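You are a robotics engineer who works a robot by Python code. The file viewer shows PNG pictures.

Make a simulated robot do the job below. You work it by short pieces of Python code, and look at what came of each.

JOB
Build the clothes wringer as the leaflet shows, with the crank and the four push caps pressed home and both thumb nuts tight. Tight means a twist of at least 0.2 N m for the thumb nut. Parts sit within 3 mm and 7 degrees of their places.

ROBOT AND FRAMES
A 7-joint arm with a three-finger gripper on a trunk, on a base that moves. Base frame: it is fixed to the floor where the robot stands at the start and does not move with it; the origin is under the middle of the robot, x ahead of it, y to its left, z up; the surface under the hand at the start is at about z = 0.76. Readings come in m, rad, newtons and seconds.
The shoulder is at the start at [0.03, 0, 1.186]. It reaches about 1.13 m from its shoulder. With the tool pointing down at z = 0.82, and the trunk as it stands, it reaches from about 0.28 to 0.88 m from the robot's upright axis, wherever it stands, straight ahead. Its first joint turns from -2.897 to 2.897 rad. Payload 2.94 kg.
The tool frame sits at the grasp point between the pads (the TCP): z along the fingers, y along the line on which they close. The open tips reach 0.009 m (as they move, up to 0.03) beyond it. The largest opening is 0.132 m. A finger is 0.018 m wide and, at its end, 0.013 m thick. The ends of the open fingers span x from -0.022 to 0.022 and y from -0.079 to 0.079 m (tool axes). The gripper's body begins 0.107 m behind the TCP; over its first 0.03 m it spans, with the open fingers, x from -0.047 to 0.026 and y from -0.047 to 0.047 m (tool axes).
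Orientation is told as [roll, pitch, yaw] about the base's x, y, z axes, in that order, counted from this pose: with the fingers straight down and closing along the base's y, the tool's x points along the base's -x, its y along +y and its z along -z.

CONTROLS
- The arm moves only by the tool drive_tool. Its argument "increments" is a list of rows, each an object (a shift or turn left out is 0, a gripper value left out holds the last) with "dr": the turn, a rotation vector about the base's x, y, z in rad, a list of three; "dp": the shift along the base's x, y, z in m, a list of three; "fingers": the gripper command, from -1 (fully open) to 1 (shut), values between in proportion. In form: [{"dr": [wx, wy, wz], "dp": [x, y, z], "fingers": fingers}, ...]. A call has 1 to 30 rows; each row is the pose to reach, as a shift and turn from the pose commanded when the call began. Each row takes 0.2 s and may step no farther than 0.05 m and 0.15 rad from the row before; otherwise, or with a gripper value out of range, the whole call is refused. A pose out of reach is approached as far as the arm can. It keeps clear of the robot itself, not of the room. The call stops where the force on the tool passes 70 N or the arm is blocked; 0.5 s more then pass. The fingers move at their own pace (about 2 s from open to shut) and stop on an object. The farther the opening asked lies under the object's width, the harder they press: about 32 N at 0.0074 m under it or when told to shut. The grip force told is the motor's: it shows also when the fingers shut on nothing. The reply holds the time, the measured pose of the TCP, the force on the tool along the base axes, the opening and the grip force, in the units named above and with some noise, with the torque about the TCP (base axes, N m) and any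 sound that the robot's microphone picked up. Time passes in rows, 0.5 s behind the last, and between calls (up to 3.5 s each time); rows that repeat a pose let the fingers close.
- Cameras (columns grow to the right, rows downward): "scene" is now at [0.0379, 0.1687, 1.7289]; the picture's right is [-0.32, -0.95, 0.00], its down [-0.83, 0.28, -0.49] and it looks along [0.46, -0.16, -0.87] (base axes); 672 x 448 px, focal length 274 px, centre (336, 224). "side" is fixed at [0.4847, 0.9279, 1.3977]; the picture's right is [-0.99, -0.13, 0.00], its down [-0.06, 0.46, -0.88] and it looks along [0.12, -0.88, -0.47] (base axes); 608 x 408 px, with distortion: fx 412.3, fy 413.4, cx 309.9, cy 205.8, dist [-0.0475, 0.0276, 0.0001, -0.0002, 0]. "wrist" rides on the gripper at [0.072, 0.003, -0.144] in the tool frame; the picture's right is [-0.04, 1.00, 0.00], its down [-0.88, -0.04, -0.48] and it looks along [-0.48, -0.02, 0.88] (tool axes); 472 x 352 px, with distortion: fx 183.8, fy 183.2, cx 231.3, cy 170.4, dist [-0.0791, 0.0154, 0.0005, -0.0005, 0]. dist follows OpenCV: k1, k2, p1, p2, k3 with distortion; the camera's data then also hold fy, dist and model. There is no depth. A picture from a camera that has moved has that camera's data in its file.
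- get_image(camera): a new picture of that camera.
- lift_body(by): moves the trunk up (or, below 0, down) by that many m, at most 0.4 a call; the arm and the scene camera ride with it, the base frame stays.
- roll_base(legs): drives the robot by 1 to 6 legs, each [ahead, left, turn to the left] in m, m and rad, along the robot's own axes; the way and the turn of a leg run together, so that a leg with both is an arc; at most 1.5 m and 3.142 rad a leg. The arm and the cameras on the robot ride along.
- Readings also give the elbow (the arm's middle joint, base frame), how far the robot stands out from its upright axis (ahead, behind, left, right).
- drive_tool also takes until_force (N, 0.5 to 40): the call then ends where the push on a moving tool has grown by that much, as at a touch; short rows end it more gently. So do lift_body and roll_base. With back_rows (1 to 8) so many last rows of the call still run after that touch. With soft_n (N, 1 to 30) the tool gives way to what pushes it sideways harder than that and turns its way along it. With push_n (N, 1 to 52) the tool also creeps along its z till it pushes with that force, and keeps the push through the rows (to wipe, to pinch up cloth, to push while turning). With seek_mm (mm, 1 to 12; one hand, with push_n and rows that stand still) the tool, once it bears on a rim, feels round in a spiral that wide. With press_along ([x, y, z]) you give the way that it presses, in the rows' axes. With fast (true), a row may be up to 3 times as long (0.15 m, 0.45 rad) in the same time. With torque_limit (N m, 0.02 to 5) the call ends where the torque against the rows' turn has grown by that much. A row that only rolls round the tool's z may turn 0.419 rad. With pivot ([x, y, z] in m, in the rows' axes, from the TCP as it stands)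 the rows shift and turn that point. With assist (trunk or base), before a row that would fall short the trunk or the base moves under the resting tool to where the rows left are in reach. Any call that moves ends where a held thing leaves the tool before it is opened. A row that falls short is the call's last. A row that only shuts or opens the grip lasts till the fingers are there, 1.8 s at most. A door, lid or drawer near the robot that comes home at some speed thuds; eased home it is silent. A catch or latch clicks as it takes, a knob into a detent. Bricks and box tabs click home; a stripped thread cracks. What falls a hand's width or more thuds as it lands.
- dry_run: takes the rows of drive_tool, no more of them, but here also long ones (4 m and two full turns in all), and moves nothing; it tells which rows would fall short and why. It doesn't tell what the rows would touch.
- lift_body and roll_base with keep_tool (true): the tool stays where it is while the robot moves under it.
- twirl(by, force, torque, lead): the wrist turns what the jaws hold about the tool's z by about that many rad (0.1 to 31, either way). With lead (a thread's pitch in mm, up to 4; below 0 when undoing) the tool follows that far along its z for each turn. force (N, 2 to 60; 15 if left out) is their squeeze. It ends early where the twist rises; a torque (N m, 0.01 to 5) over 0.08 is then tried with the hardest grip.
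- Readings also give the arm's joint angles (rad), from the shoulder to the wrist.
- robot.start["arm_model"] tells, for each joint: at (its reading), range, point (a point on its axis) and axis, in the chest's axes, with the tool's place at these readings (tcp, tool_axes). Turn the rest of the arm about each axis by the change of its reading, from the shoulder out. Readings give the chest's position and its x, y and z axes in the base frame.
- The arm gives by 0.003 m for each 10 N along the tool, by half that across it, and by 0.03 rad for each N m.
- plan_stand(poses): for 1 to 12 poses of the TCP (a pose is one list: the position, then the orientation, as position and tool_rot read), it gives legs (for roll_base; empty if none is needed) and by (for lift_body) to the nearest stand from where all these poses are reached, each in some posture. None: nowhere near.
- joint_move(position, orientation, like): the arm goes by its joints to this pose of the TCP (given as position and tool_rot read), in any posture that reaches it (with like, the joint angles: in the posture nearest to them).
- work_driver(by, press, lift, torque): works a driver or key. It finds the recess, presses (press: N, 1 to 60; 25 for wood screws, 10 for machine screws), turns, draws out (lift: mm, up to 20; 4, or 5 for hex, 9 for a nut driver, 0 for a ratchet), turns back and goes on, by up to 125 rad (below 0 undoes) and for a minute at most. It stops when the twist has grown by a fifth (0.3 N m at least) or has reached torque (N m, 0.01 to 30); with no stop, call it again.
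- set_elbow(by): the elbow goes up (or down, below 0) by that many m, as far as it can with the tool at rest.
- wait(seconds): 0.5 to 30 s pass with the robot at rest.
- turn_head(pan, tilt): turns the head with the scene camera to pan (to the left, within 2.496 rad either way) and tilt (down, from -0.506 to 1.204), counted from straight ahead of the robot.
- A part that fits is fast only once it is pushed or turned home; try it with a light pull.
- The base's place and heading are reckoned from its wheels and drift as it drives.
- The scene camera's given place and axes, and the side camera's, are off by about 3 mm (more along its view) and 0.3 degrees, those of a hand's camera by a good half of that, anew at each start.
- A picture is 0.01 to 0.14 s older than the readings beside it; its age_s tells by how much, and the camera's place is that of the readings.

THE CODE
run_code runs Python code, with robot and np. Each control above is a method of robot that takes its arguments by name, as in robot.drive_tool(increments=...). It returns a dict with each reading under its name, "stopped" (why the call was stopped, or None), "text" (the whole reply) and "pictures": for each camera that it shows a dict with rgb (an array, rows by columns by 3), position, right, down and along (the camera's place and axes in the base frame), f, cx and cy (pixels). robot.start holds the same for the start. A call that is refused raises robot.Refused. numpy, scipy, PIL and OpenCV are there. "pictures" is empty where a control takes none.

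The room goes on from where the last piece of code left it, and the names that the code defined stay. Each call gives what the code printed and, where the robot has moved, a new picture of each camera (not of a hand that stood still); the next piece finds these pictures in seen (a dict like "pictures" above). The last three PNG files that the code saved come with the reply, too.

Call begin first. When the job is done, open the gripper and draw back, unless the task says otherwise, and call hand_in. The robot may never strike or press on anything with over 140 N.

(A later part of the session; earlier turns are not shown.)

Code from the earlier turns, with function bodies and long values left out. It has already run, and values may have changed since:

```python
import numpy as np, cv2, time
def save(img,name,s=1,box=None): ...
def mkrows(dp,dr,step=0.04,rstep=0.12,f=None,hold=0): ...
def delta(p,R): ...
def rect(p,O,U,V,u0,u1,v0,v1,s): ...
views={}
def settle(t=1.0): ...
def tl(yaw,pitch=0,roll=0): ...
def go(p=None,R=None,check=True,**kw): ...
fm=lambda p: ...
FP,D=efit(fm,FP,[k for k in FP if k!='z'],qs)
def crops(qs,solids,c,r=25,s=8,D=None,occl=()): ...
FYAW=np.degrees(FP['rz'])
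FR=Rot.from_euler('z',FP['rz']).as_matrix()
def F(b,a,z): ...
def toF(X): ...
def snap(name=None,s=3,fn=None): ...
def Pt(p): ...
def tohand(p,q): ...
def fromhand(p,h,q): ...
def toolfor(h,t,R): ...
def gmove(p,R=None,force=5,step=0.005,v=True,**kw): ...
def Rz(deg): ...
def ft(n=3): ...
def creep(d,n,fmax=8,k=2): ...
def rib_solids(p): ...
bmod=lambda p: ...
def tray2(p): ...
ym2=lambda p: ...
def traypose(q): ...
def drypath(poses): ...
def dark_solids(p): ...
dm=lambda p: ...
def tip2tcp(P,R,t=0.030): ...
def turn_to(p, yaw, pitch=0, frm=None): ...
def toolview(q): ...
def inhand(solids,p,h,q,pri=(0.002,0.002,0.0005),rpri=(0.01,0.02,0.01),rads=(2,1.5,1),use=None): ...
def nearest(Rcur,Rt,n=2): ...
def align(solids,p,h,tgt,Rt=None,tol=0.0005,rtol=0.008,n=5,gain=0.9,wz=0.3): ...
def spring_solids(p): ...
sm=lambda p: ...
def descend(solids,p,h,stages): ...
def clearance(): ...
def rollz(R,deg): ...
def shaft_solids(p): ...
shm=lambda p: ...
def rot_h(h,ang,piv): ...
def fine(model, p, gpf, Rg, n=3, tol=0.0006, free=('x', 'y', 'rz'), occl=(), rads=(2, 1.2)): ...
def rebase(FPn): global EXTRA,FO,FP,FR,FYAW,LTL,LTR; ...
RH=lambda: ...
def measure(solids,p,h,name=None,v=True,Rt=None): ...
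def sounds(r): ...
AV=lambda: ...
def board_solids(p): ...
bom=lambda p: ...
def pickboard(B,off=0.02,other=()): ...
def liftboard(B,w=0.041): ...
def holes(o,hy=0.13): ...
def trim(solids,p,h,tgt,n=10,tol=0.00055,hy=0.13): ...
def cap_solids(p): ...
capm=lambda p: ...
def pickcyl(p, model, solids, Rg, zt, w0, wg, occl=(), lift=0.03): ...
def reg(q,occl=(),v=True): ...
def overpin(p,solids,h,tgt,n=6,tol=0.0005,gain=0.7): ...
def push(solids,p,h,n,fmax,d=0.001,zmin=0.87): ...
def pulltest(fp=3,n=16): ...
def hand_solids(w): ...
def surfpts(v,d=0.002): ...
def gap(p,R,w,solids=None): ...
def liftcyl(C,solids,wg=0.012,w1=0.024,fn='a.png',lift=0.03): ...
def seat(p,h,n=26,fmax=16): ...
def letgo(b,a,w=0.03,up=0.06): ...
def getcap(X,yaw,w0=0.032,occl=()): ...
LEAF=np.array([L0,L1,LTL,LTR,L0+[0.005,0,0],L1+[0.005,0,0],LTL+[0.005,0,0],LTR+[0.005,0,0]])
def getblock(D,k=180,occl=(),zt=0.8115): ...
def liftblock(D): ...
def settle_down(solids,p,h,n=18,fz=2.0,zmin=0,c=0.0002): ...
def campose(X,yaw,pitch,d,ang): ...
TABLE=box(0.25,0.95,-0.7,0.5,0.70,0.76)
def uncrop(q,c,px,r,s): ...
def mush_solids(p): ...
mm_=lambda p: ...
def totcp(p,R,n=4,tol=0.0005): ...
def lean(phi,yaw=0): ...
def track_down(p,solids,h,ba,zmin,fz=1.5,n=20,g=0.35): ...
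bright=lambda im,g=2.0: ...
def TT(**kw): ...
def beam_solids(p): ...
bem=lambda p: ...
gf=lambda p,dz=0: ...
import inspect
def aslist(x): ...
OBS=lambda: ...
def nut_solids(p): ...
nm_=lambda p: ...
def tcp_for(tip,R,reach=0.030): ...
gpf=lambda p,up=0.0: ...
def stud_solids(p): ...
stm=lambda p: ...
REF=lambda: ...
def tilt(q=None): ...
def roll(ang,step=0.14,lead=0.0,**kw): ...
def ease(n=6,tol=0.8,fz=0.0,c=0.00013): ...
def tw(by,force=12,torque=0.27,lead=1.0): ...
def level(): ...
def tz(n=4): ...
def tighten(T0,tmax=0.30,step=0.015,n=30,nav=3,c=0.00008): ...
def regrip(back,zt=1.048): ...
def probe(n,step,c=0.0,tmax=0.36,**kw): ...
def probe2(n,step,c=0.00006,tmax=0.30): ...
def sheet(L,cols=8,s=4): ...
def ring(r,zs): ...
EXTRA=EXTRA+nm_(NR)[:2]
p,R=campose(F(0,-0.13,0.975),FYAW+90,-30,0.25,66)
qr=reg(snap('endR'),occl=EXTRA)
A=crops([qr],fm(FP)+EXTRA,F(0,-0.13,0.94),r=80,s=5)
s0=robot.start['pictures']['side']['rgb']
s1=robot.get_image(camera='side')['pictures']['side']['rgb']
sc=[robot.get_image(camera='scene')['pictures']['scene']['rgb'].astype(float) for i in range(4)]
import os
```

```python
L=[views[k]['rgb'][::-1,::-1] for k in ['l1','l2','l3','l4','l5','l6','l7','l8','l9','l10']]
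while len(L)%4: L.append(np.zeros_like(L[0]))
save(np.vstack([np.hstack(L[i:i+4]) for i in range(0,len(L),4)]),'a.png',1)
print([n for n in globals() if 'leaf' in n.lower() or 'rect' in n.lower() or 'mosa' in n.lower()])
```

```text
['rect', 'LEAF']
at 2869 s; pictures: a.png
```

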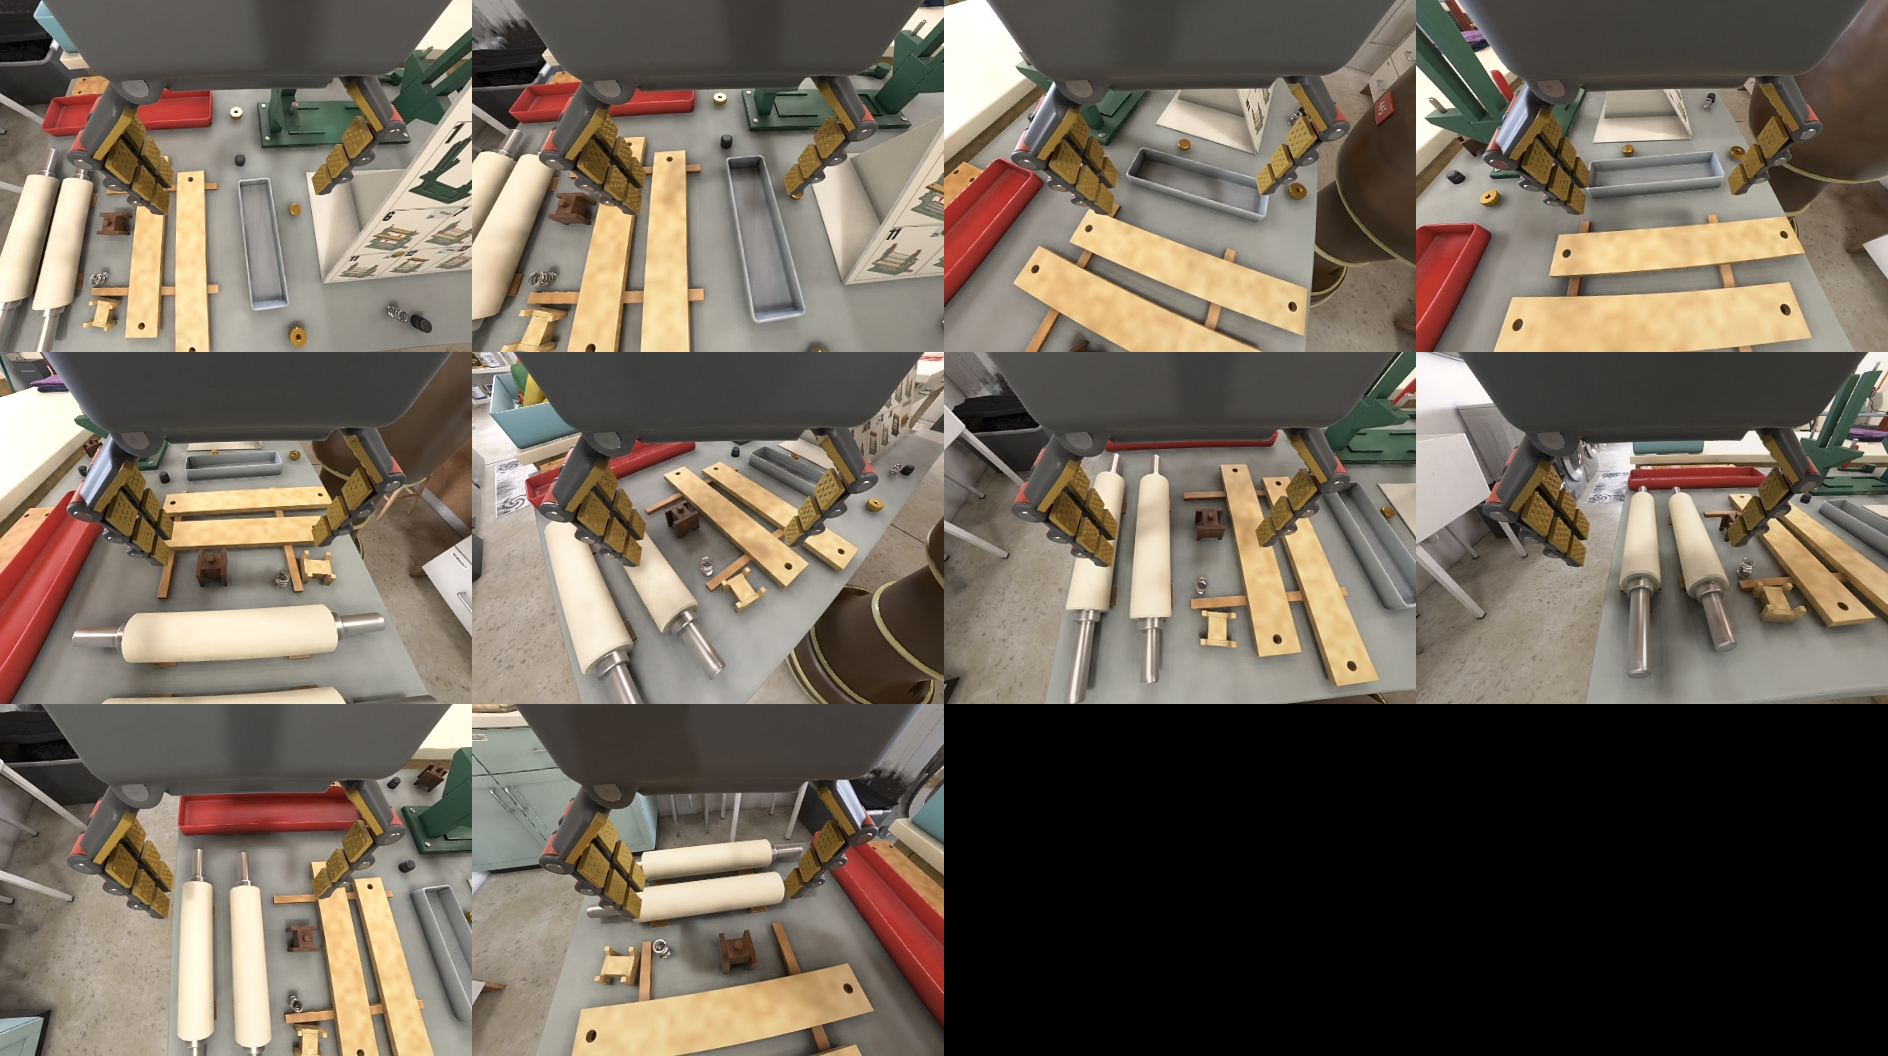

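```python
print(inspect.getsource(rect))
C=F(-0.25,-0.2,0.83); ks=[]
for k,q in views.items():
    try:
        v=C-q['position']; d=np.linalg.norm(v); c=v@q['along']/d
        if c>0.75 and toF(q['position'])[0]<-0.33: ks.append((round(d,2),k))
    except Exception as e: pass
print(sorted(ks))
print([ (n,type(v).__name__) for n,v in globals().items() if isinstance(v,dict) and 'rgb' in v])
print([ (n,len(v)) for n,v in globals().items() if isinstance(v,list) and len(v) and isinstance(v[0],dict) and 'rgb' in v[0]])
```

```text
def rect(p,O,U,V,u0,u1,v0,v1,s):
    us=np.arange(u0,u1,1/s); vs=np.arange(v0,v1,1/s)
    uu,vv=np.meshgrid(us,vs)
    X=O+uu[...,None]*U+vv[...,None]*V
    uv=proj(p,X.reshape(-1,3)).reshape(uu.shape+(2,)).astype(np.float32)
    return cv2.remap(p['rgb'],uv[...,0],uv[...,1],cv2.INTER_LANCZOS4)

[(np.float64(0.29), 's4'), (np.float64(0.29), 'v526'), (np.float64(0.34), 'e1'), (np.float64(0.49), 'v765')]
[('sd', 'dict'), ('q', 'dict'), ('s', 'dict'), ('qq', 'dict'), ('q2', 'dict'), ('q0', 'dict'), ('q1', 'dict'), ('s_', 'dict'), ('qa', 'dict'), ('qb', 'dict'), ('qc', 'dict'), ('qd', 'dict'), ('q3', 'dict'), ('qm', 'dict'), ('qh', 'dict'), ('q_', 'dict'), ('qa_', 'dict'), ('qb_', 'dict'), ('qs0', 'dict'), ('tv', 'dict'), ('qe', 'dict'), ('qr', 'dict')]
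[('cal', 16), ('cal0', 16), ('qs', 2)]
at 2869 s; pictures: none, as the robot has not moved
```

```python
R=tl(FYAW,-12); p=F(-0.335,-0.20,0.875)
print(gap(p,R,0.132,[LEAF,TABLE]),gap(p+FR@[-0.01,0,0.12],R,0.132,[LEAF,TABLE]))
way=[(F(-0.27,0.10,1.16),tl(FYAW)),(F(-0.30,-0.20,1.13),tl(FYAW)),(p+FR@[-0.01,0,0.12],R),(p,R)]
drypath(way)
assert min(gap(p,R,0.132,[LEAF,TABLE]).values())>40
for w_ in way[:-1]: go(*w_,step=0.025,v=False)
r=gmove(p,R,force=3,step=0.012,v=False); settle(1.0)
Q=[snap() for i in range(4)]; ql=dict(Q[0]); ql['rgb']=np.mean([x['rgb'] for x in Q],0).astype(np.uint8)
save(ql['rgb'][::-1,::-1][70:290,60:420].copy(),'a.png',4.5)
for w_ in way[:-1][::-1]: go(*w_,step=0.025,v=False)
```

```text
{'two': 47.0, 'thumb': 55.0, 'two_up': 93.0, 'thumb_up': 101.0, 'palm': 116.0, 'body': 133.0, 'cam': 185.0} {'two': 113.0, 'thumb': 121.0, 'two_up': 160.0, 'thumb_up': 167.0, 'palm': 183.0, 'body': 200.0, 'cam': 252.0}
7 every row is in reach
at 2891 s; pictures: scene, wrist, side, a.png
```

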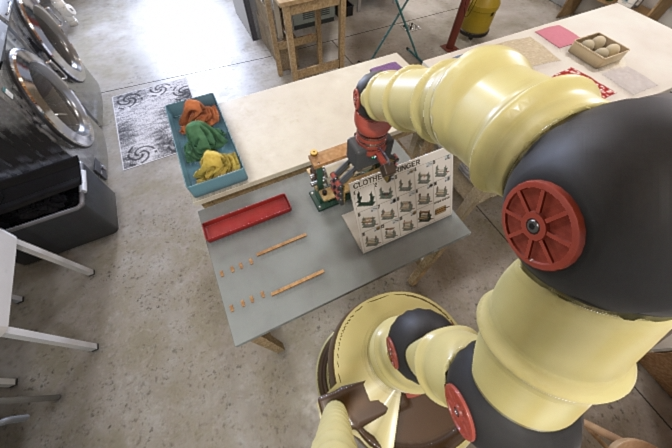

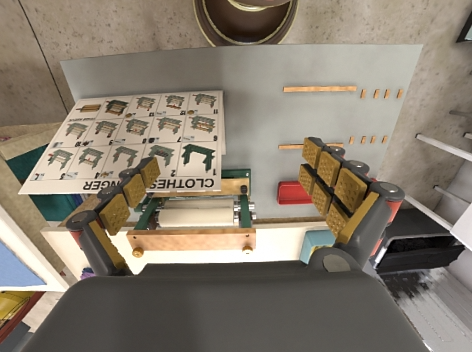

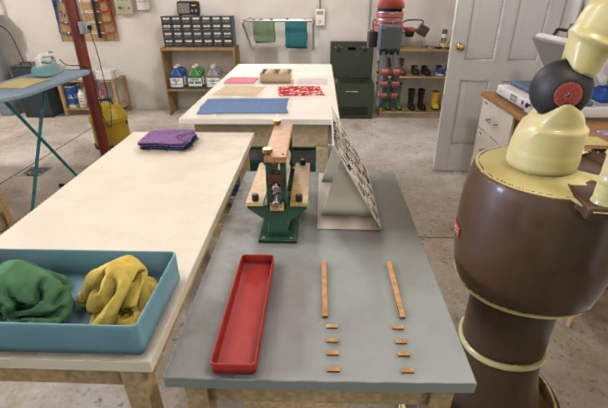

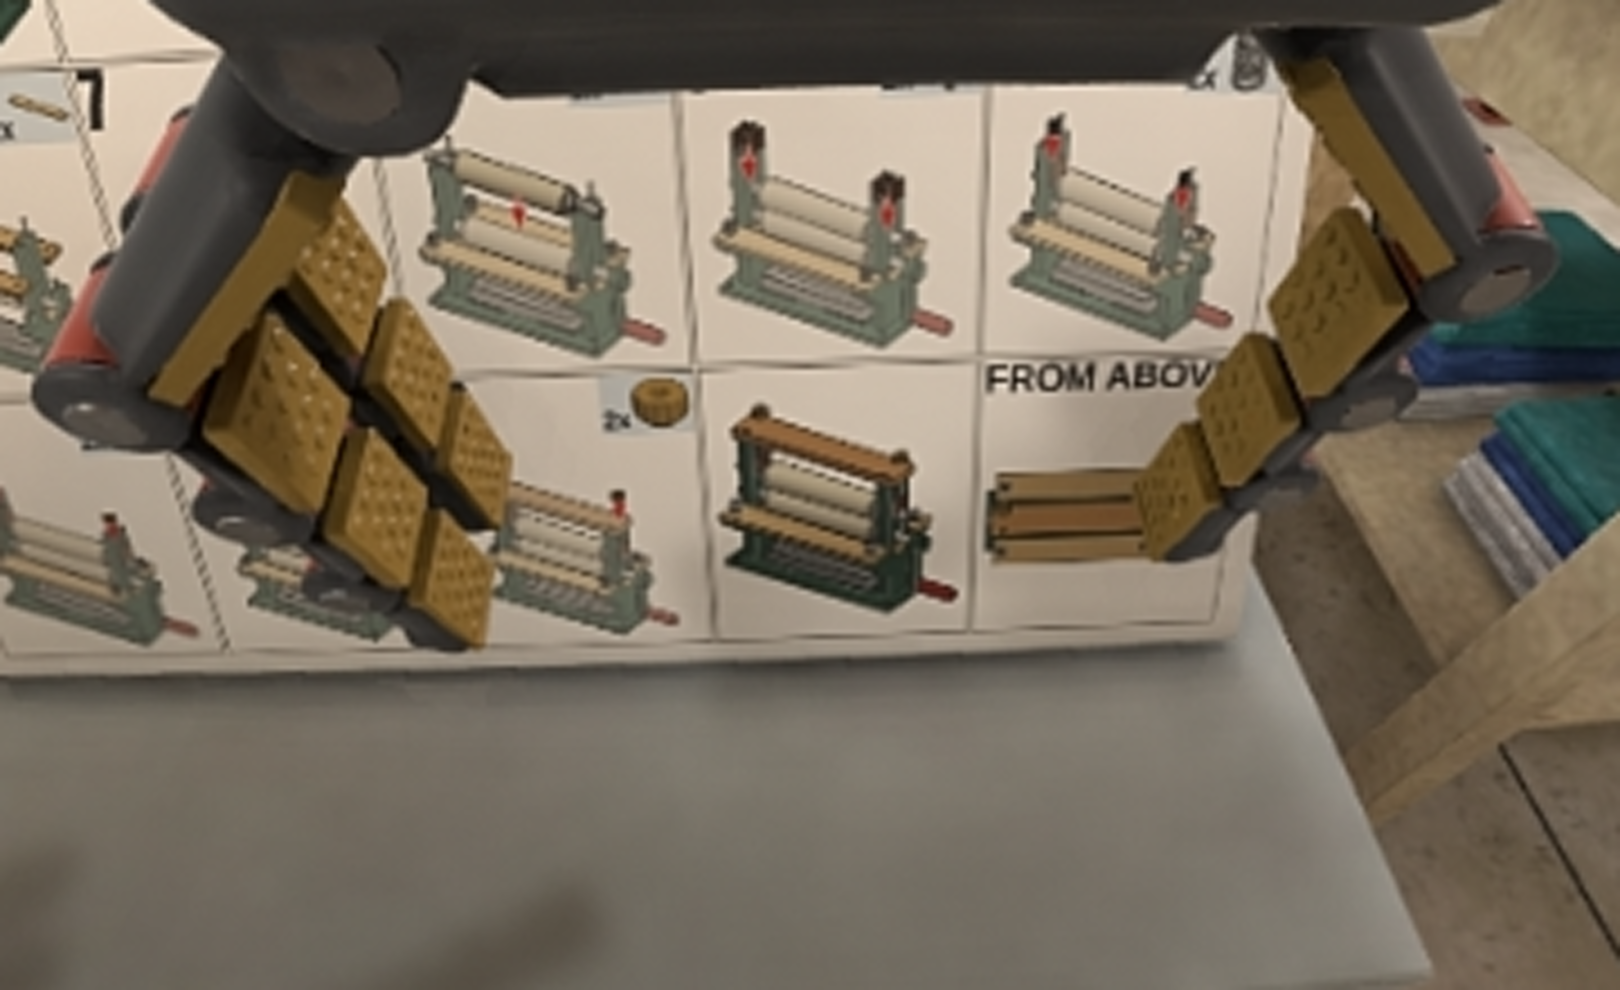

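Request:
hand_in()

```text
Handed in.
```

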